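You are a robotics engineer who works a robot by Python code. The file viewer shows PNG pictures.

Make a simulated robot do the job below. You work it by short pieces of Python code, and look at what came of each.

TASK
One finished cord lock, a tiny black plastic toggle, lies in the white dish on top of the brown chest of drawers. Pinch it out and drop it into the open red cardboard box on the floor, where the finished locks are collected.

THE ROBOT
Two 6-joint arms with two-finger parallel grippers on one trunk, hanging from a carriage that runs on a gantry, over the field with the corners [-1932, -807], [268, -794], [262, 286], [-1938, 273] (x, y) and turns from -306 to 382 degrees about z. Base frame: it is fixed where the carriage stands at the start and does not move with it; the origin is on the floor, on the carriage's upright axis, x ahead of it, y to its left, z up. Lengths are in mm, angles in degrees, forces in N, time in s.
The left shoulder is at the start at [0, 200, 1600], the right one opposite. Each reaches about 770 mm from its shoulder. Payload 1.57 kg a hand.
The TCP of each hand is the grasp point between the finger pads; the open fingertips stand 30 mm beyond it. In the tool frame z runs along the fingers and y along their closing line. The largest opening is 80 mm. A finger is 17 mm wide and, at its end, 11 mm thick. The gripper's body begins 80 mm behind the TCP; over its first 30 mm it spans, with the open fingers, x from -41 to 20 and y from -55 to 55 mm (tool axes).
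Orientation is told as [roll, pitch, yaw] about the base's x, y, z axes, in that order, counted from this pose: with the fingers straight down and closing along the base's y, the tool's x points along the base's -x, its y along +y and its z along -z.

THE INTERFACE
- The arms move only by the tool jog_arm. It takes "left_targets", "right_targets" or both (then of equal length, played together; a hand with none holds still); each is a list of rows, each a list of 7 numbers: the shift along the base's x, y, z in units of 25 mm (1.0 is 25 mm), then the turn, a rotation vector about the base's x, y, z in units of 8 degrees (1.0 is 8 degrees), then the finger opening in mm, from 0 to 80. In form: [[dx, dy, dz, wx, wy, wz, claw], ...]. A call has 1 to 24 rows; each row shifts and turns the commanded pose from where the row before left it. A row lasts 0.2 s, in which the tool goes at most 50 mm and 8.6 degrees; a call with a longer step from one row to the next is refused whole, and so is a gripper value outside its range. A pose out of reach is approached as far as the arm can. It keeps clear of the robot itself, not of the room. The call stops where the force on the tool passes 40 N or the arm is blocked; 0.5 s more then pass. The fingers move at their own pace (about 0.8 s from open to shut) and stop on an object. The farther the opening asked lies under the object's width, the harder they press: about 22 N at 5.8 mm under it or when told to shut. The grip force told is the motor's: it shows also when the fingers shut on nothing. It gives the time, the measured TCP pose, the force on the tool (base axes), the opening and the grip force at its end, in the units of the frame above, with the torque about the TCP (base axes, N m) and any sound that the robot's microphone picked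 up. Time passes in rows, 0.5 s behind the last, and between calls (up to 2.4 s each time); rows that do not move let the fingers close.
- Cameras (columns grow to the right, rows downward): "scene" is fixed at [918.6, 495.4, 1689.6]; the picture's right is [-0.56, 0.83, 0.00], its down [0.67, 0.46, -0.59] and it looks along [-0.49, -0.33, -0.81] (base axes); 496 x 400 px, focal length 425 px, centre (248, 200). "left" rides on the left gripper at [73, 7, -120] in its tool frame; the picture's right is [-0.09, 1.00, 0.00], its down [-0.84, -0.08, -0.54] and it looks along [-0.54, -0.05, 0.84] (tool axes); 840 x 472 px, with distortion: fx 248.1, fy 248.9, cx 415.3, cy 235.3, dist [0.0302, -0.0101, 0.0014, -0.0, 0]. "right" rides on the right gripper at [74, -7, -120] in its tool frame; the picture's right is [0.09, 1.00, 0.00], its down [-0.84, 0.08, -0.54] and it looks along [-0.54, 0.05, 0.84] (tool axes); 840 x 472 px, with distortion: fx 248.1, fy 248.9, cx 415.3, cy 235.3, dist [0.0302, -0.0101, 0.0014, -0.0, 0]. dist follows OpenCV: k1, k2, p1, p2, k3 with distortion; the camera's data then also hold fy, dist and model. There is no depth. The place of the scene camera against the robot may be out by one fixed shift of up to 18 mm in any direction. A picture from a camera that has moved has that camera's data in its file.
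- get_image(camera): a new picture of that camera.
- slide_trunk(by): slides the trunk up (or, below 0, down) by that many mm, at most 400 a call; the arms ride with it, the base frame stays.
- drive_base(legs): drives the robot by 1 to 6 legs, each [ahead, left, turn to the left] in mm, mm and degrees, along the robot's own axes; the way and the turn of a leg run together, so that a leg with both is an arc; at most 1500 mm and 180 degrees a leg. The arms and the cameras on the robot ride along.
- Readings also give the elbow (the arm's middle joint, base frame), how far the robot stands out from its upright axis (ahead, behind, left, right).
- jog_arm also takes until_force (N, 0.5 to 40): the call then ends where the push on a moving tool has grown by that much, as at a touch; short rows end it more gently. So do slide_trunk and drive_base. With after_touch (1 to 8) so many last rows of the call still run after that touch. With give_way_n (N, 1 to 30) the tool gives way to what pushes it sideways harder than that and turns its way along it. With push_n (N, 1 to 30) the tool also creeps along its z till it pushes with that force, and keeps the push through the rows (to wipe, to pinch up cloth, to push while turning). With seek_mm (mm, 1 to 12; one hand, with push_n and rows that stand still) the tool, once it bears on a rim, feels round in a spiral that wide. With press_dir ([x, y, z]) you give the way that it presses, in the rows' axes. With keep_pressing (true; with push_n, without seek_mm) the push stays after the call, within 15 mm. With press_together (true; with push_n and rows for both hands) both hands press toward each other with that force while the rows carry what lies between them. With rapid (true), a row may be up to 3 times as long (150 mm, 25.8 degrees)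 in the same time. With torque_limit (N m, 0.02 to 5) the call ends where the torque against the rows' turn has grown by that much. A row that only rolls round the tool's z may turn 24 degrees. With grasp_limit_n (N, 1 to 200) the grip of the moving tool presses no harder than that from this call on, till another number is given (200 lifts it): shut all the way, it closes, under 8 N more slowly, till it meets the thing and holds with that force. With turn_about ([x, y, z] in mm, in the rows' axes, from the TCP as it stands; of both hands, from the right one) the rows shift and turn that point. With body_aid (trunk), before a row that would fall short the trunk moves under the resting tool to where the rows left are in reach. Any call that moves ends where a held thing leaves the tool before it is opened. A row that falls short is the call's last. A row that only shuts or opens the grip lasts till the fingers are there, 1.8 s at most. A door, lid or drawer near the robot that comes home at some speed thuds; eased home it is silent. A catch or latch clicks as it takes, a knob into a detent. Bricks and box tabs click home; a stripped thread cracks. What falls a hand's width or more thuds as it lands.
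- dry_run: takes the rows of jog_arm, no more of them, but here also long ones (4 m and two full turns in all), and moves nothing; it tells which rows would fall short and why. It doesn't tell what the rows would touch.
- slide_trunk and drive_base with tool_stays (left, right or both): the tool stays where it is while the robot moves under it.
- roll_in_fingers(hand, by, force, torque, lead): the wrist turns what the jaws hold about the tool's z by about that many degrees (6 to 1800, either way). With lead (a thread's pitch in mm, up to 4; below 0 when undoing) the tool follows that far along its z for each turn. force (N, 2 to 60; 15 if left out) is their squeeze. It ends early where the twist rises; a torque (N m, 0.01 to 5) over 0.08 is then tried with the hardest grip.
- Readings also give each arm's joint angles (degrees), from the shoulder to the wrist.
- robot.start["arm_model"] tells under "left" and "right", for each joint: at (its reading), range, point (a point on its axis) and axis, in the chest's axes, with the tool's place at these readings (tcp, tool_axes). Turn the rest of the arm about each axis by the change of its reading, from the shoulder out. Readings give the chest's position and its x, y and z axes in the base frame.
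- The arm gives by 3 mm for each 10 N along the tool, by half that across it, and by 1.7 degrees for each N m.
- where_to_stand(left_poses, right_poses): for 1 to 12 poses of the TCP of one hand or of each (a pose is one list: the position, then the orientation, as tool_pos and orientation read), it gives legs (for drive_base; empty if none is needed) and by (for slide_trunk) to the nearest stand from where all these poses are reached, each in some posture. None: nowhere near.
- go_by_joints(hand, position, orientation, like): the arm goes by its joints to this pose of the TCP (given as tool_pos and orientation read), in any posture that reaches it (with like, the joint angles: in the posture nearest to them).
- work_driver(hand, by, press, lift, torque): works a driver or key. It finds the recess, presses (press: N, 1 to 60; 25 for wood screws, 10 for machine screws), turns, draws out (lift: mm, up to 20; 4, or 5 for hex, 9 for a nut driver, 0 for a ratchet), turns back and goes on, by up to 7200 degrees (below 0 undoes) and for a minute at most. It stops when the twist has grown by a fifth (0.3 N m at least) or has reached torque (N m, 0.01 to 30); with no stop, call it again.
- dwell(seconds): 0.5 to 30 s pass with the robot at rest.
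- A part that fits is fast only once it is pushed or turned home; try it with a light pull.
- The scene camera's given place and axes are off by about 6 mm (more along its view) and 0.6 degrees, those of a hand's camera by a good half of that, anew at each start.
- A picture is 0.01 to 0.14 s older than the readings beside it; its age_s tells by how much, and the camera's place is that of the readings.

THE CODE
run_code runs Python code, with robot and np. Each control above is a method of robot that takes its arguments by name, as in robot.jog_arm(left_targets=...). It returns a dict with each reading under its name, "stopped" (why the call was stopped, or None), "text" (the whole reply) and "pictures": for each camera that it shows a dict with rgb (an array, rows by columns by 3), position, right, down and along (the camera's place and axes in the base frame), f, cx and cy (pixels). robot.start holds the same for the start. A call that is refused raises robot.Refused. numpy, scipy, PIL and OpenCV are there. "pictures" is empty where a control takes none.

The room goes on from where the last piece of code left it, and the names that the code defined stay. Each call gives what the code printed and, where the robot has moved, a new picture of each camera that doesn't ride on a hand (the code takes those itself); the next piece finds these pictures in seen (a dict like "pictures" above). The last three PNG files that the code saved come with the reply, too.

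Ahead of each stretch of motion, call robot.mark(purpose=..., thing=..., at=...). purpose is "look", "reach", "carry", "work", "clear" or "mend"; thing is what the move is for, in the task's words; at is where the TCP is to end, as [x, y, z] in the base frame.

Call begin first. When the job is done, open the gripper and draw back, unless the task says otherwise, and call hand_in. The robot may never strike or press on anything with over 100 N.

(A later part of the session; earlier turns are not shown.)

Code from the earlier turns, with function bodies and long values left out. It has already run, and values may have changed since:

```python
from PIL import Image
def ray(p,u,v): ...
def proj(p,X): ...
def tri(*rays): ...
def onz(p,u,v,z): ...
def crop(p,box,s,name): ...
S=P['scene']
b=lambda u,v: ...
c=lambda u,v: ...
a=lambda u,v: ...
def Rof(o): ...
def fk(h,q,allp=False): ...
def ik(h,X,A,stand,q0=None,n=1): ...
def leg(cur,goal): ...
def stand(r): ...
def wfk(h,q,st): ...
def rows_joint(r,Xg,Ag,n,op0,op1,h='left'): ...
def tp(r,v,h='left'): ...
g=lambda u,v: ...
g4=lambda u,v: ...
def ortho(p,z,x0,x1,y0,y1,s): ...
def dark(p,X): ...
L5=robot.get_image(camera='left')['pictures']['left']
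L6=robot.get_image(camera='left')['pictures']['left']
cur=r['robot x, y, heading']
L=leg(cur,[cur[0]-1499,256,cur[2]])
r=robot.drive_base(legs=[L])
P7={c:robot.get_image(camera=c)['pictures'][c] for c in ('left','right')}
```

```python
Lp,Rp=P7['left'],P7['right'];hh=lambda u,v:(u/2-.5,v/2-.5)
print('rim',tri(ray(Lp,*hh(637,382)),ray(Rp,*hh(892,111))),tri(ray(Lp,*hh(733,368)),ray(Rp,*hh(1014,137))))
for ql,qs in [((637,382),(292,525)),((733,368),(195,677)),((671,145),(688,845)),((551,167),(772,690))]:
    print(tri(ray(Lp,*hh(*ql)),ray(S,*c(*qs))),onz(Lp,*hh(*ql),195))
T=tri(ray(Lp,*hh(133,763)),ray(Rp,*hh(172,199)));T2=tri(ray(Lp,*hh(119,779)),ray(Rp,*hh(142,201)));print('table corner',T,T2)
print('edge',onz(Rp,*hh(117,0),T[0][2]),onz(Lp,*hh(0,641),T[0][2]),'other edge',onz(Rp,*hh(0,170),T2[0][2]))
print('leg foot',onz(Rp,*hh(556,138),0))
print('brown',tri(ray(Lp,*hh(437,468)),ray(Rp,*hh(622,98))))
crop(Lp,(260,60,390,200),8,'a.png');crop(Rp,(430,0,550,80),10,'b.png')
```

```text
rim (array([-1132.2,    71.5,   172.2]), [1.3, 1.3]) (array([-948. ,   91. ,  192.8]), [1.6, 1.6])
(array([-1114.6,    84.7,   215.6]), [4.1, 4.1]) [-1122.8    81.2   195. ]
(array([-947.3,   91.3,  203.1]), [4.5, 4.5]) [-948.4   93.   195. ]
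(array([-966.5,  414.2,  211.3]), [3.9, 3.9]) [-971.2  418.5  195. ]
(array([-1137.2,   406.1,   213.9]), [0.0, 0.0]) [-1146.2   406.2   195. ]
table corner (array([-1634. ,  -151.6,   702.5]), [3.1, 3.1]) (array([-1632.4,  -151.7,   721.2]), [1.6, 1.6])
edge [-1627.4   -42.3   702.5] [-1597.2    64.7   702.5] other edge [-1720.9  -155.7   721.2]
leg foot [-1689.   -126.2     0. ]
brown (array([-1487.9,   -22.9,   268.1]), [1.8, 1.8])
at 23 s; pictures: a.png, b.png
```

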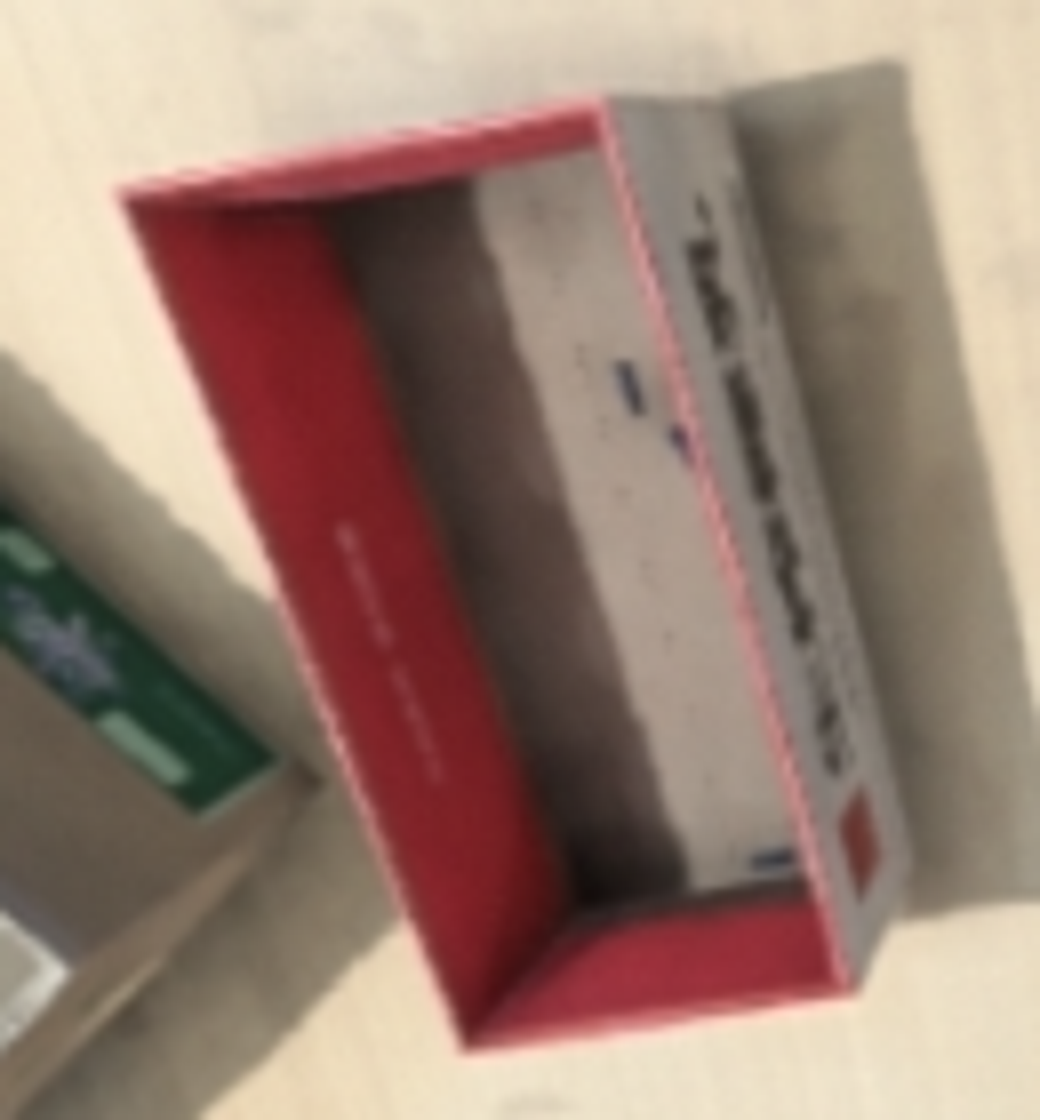

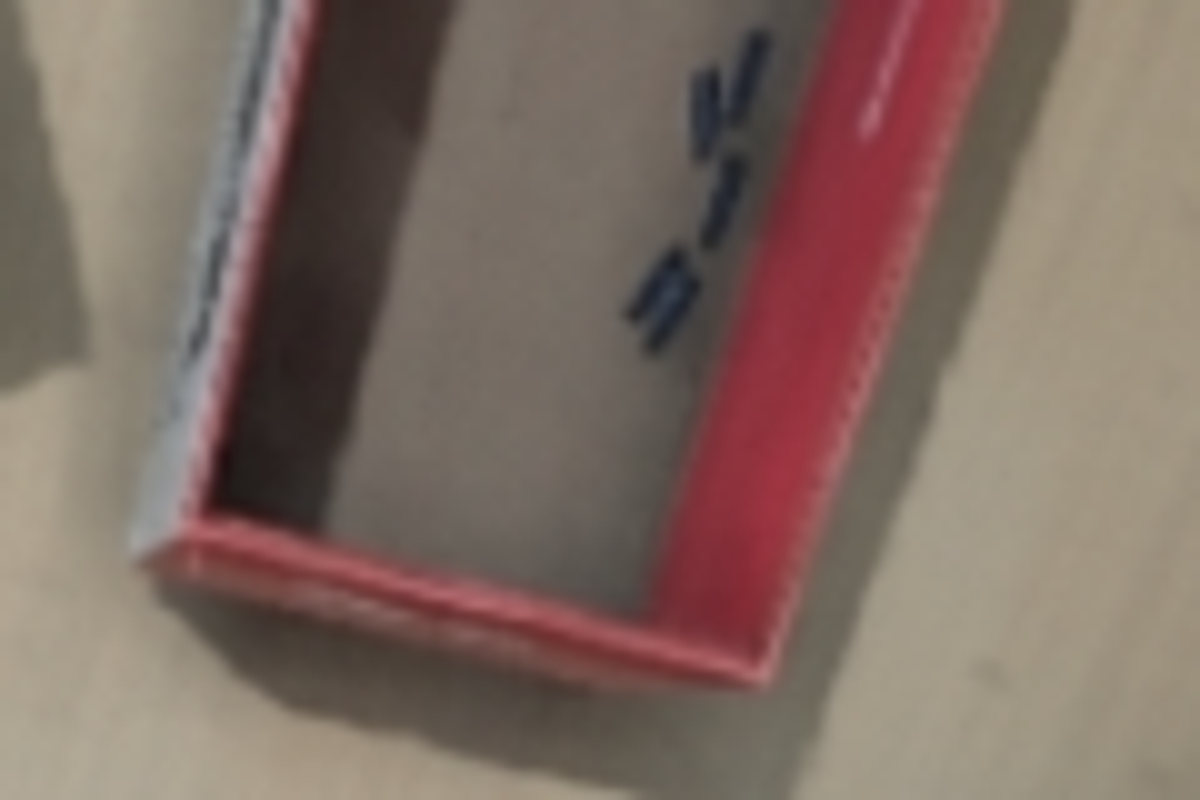

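```python
rows=rows_joint(r,[-1046,230,813],Rof([0,0,-87]),11,0,0)
d=robot.dry_run(left_targets=rows)['text'];print(d, np.linalg.norm(np.array(rows)[:,:3],axis=1).max()*25)
if 'every row is in reach' in d:
    robot.mark(purpose='carry',thing='cord lock to the red cardboard box',at=[-1046,230,243])
    r=robot.jog_arm(left_targets=rows);print(r['left_tool_pos'],r['left_opening'],r['stopped'])
    if not r['stopped'] and np.linalg.norm(np.array(r['left_tool_pos'])-[-1046,230,813])<15:
        r=robot.slide_trunk(by=-400)
    print(r['text'])
    L8=robot.get_image(camera='left')['pictures']['left'];Image.fromarray(L8['rgb']).resize((1680,944),Image.BICUBIC).save('left.png')
```

```text
goal q [  2.3  -5.1   0.   29.    0.  -23.9 -10.2] 0.0
every row is in reach 44.92199148245767
[-1046.6, 233.1, 813.8] 6.8 None
clock: 31.2
left_tool_pos: [-1046.8, 232.0, 413.1]
left_orientation: [0.1, -0.1, -87.3]
left_force: [0.9, -0.3, 0.1]
left_wrist_torque: [0.01, -0.01, 0.0]
left_opening: 6.8
left_grip_force: 10.4
left_joint angles: [1.7, -5.7, 0.0, 29.5, -0.1, -23.7, -9.7]
left_elbow: [-1060.5, 298.2, 864.2]
right_tool_pos: [-1184.9, -67.5, 577.6]
right_orientation: [0.0, -0.1, -79.2]
right_force: [-0.4, 0.5, -0.7]
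right_wrist_torque: [0.01, 0.02, 0.03]
right_opening: 79.7
right_grip_force: 0.1
right_joint angles: [-31.8, 40.3, 0.0, 14.9, 0.0, -55.2, 31.8]
right_elbow: [-1302.6, 62.4, 963.0]
trunk travel left (down, up): [-171.0, 465.0]
robot x, y, heading: [-1258.0, 263.6, -79.4]
stands out: [386.0, 94.0, 265.0, 286.0]
chest position: [-1258.1, 261.5, 1171.8]
chest axes: [[0.1881, -0.9822, 0.0], [0.9822, 0.1881, 0.0], [0.0, 0.0, 1.0]]
at 31 s; pictures: scene, left.png
```

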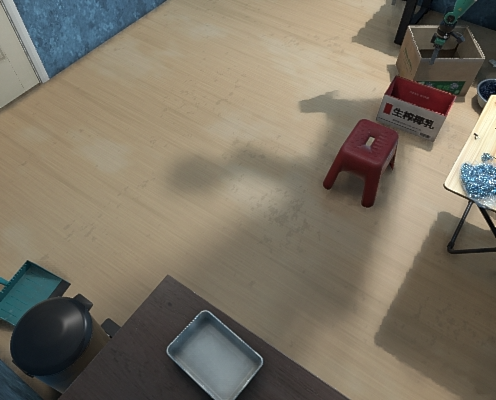

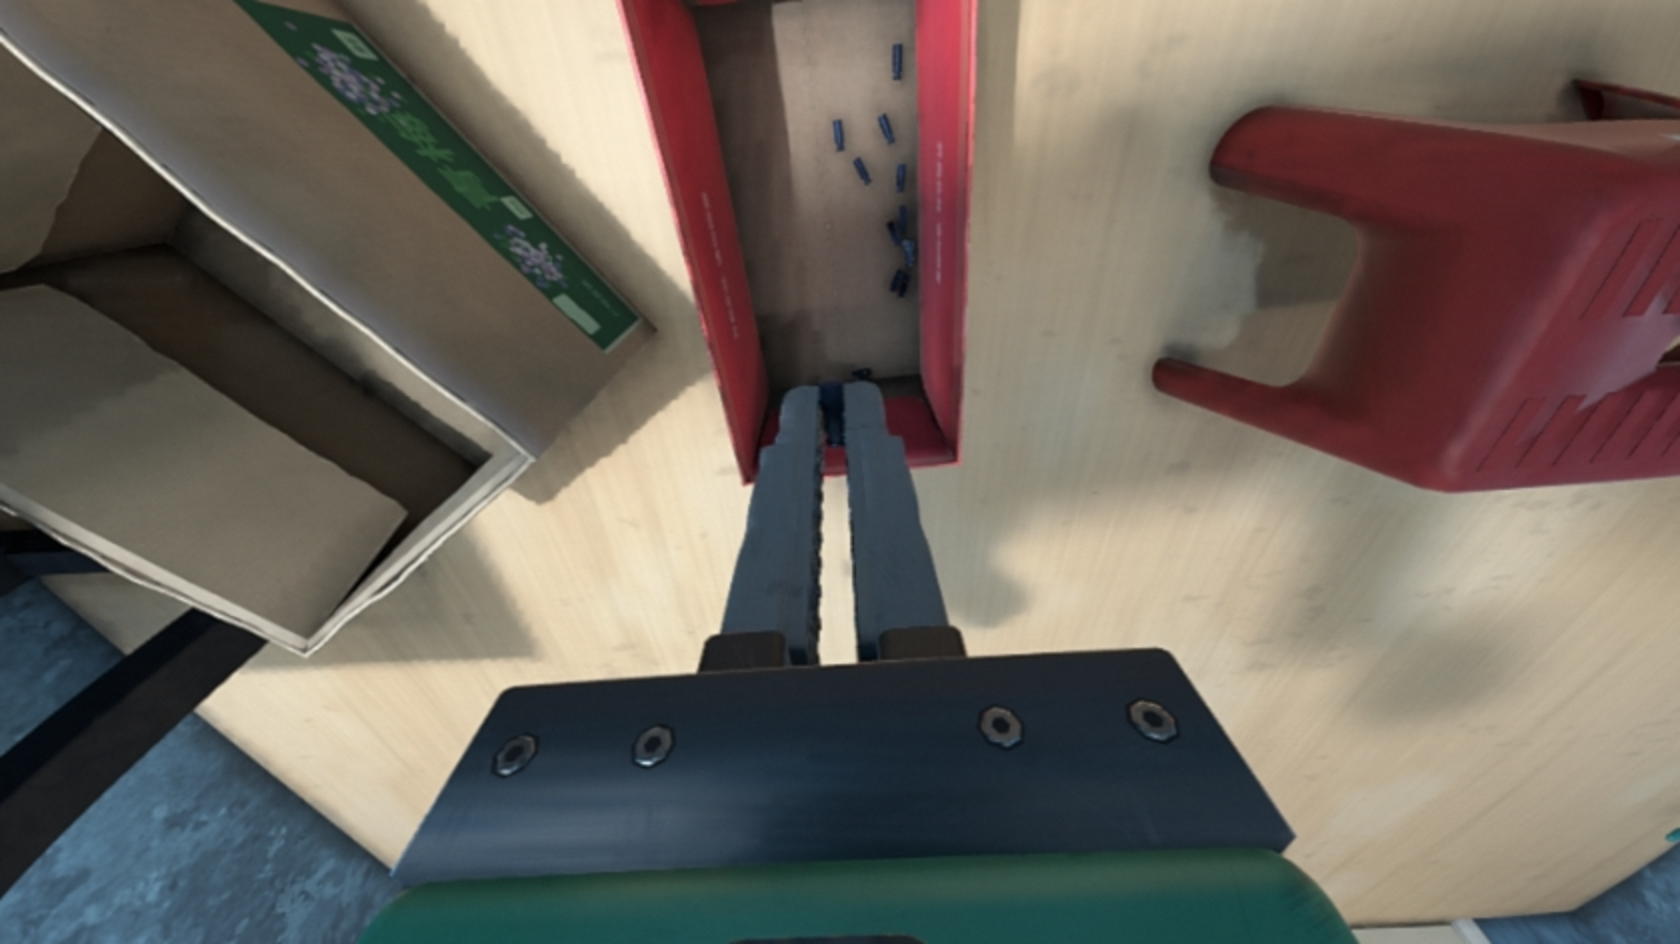

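```python
print(proj(L8,[-1047,232,5])*2)
robot.mark(purpose='carry',thing='cord lock to the red cardboard box',at=[-1047,232,244])
r=robot.slide_trunk(by=-169);print(r['text'])
L9=robot.get_image(camera='left')['pictures']['left'];crop(L9,(270,0,570,320),4,'a.png')
```

```text
[830.0249445  240.09464816]
clock: 33.9
left_tool_pos: [-1046.2, 232.7, 244.4]
left_orientation: [0.1, -0.1, -87.2]
left_force: [0.1, 0.6, -0.3]
left_wrist_torque: [-0.02, -0.02, 0.01]
left_opening: 6.8
left_grip_force: 10.7
left_joint angles: [1.7, -6.0, 0.0, 30.2, -0.1, -24.1, -9.7]
left_elbow: [-1059.9, 296.7, 700.6]
right_tool_pos: [-1186.6, -65.9, 406.7]
right_orientation: [0.0, -0.1, -79.2]
right_force: [0.1, -0.1, -0.2]
right_wrist_torque: [0.0, 0.03, -0.02]
right_opening: 79.7
right_grip_force: 0.1
right_joint angles: [-31.8, 39.8, 0.0, 16.1, 0.0, -55.8, 31.8]
right_elbow: [-1306.5, 60.9, 791.6]
trunk travel left (down, up): [-2.0, 634.0]
robot x, y, heading: [-1258.0, 263.6, -79.4]
stands out: [386.0, 94.0, 264.0, 286.0]
chest position: [-1257.7, 261.9, 1003.3]
chest axes: [[0.1881, -0.9822, -0.0001], [0.9822, 0.1881, 0.0], [0.0, -0.0001, 1.0]]
at 34 s; pictures: scene, a.png
```

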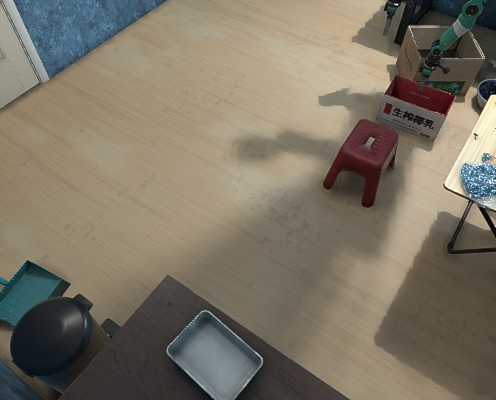

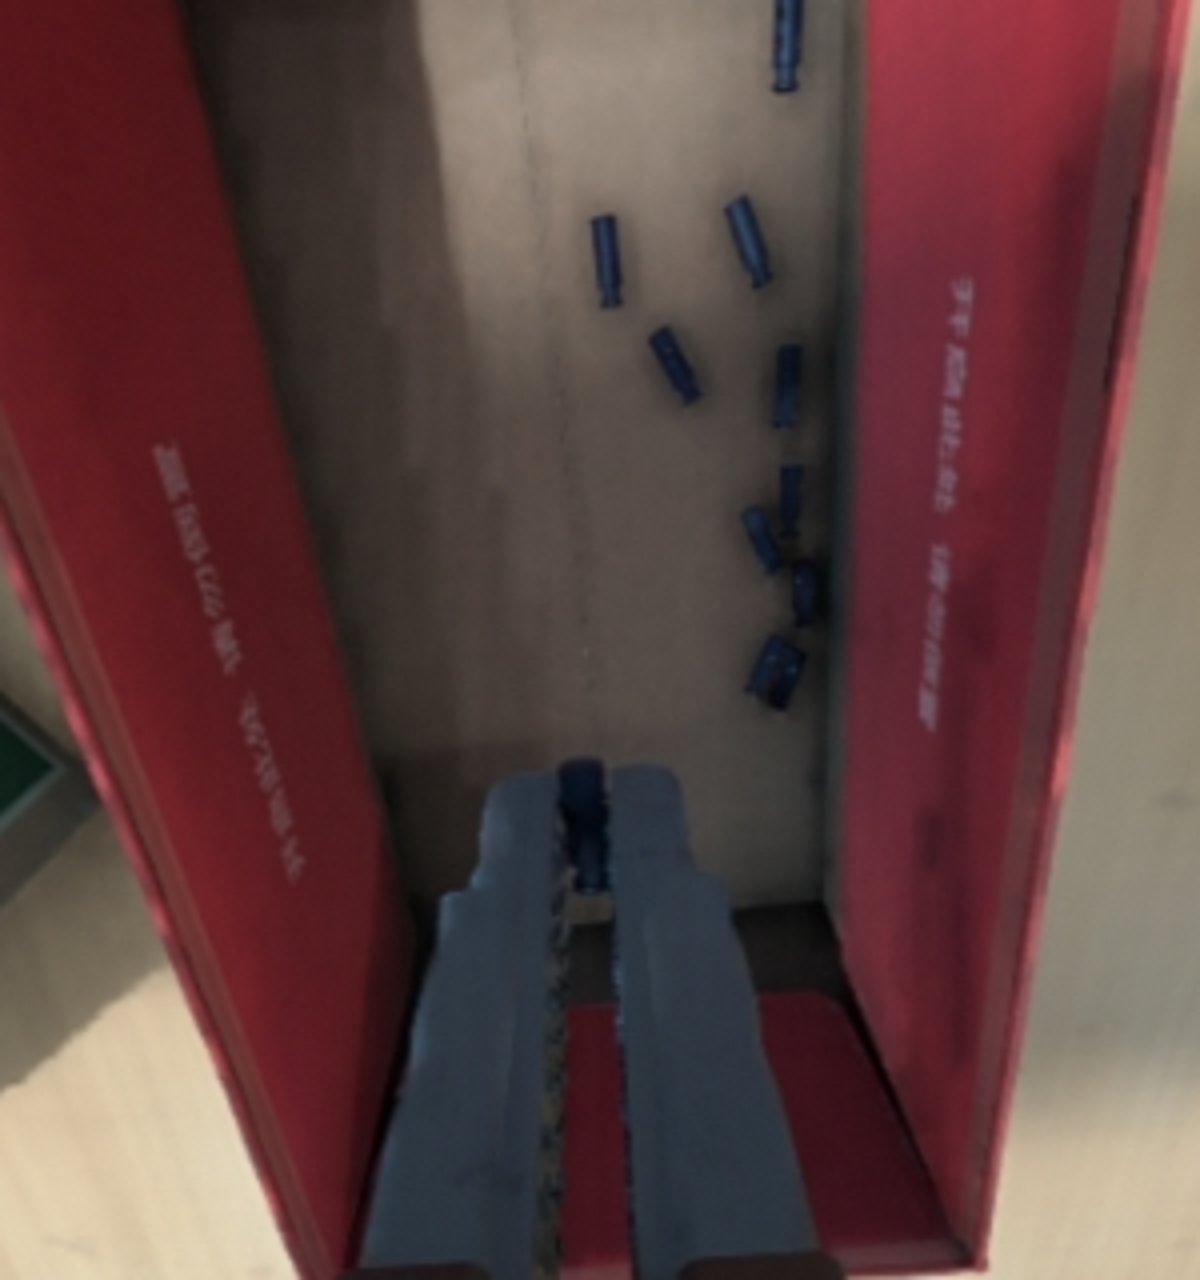

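```python
robot.mark(purpose='clear',thing='cord lock into the red cardboard box',at=[-1046,233,244])
r=robot.jog_arm(left_targets=[[0,0,0,0,0,0,45]]);print(r['text'])
L10=robot.get_image(camera='left')['pictures']['left'];crop(L10,(270,0,570,320),4,'a.png')
```

```text
clock: 34.7
left_tool_pos: [-1046.1, 232.6, 244.4]
left_orientation: [0.1, -0.2, -87.2]
left_force: [-0.9, 0.0, 0.8]
left_mean force: [0.15, 0.03, 0.0]
left_wrist_torque: [0.0, 0.0, -0.01]
left_opening: 44.7
left_grip_force: 0.1
left_joint angles: [1.7, -6.0, 0.0, 30.3, -0.1, -24.1, -9.7]
left_elbow: [-1061.3, 295.5, 701.4]
right_tool_pos: [-1186.7, -66.2, 406.5]
right_orientation: [0.0, -0.1, -79.1]
right_force: [0.5, 0.8, -0.4]
right_mean force: [-0.07, -0.06, 0.11]
right_wrist_torque: [-0.02, -0.01, -0.02]
right_opening: 79.7
right_grip_force: 0.2
right_joint angles: [-31.8, 39.8, 0.0, 15.9, 0.0, -55.6, 31.8]
right_elbow: [-1306.5, 60.9, 791.6]
left joints allow a turn about the tool's z of: [160.0, -180.0]
trunk travel left (down, up): [-2.0, 634.0]
robot x, y, heading: [-1258.0, 263.6, -79.4]
stands out: [386.0, 94.0, 265.0, 286.0]
chest position: [-1257.7, 261.8, 1003.3]
chest axes: [[0.1881, -0.9822, 0.0], [0.9822, 0.1881, 0.0], [0.0, 0.0, 1.0]]
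heard: thud
at 35 s; pictures: scene, a.png
```

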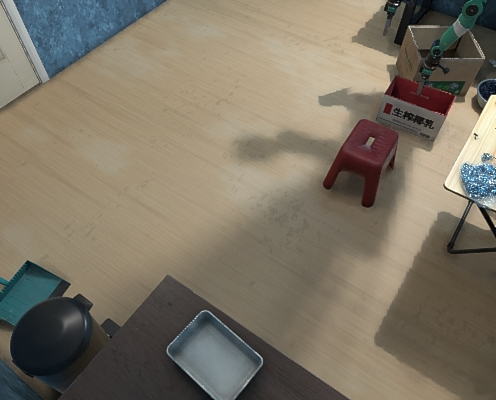

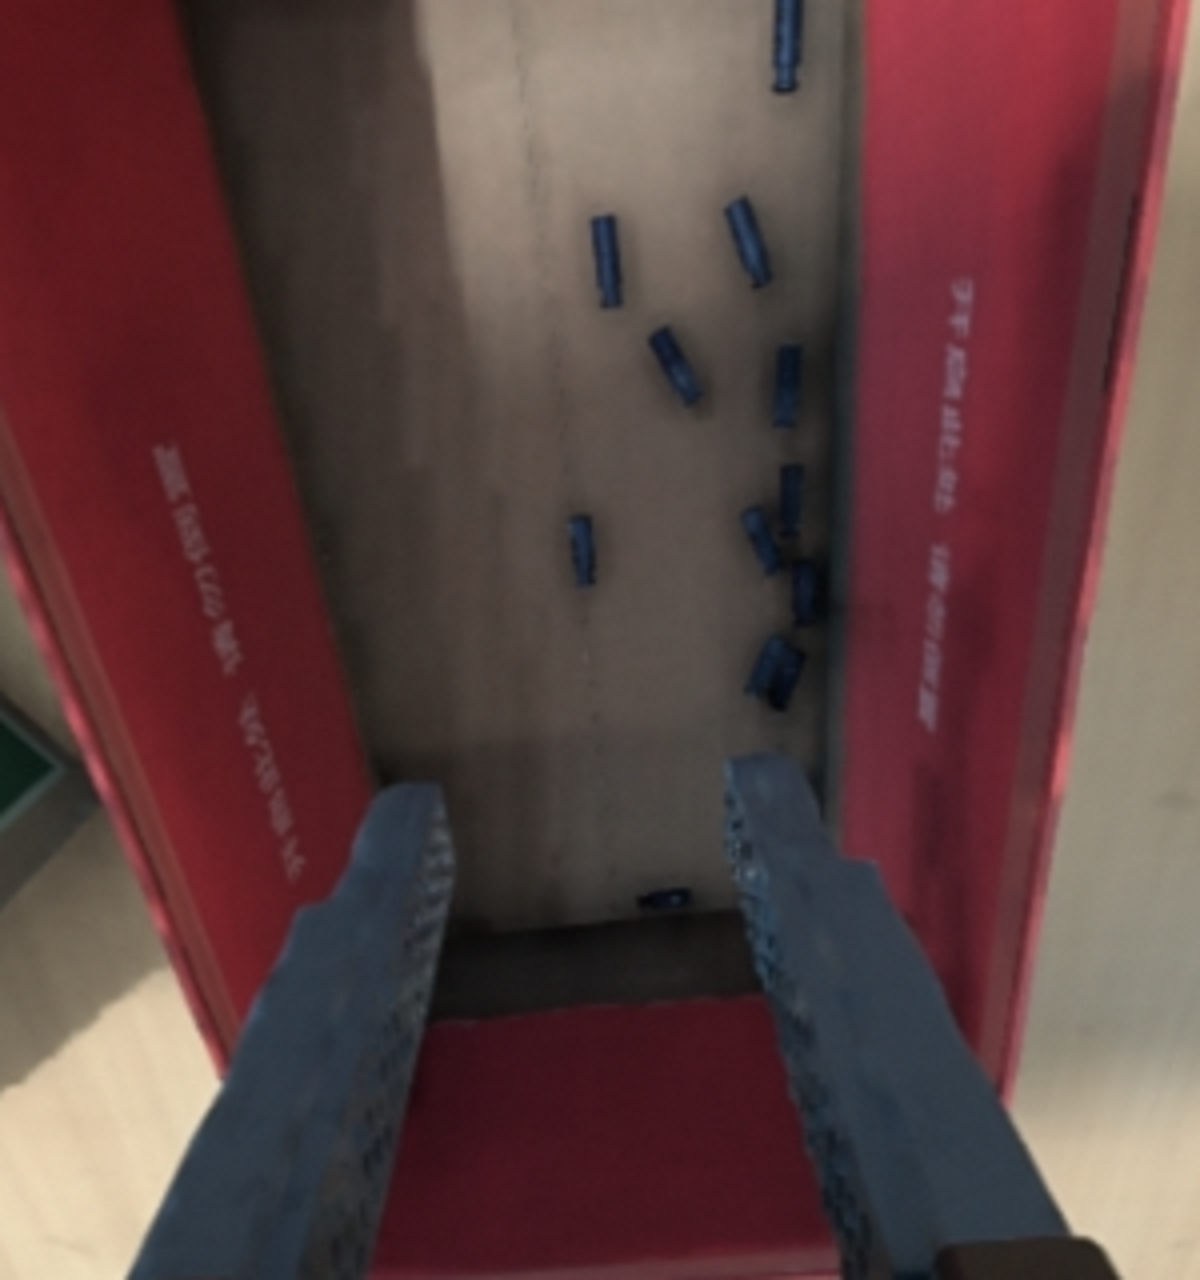

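```python
robot.mark(purpose='clear',thing='red cardboard box',at=[-1046,233,444])
r=robot.slide_trunk(by=200);print(r['left_tool_pos'],r['left_opening'],r['stopped'])
L11=robot.get_image(camera='left')['pictures']['left'];crop(L11,(270,0,570,280),3,'a.png')
```

```text
[-1045.9, 232.3, 444.1] 44.7 None
at 38 s; pictures: scene, a.png
```

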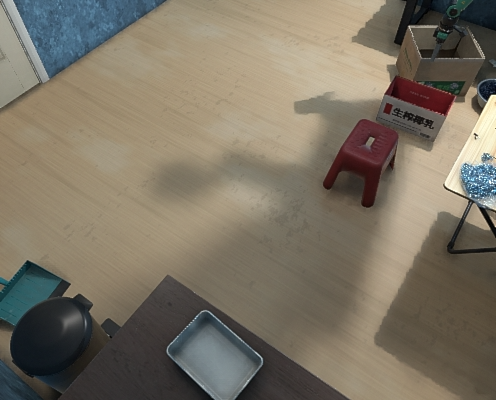

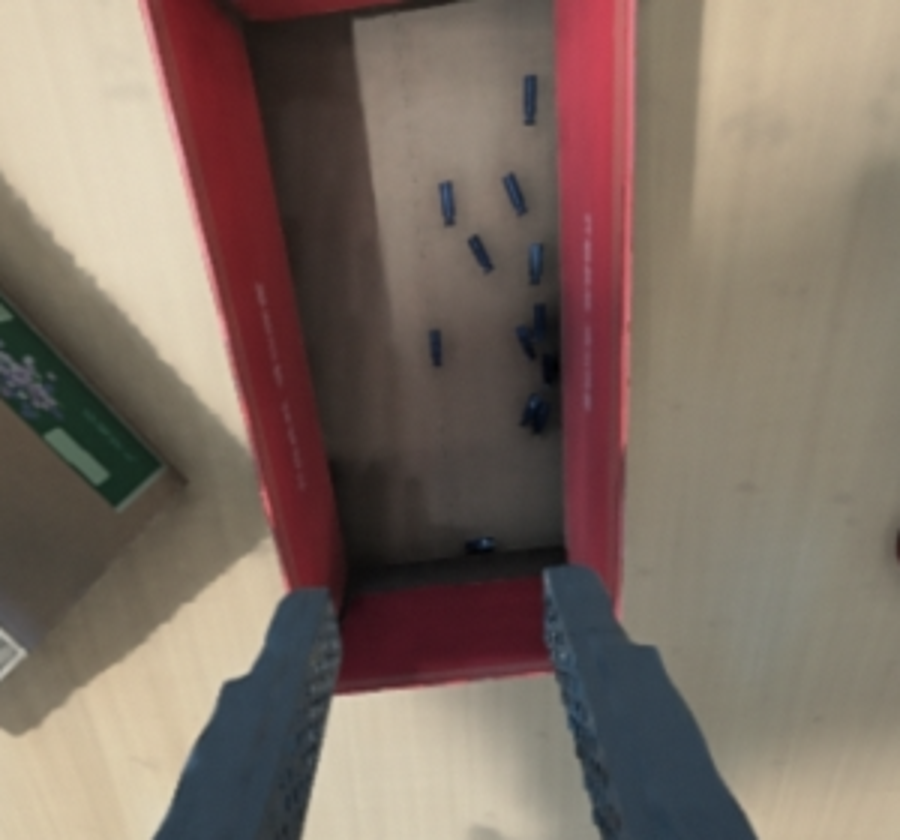

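Request:
hand_in()

```text
Handed in.
```

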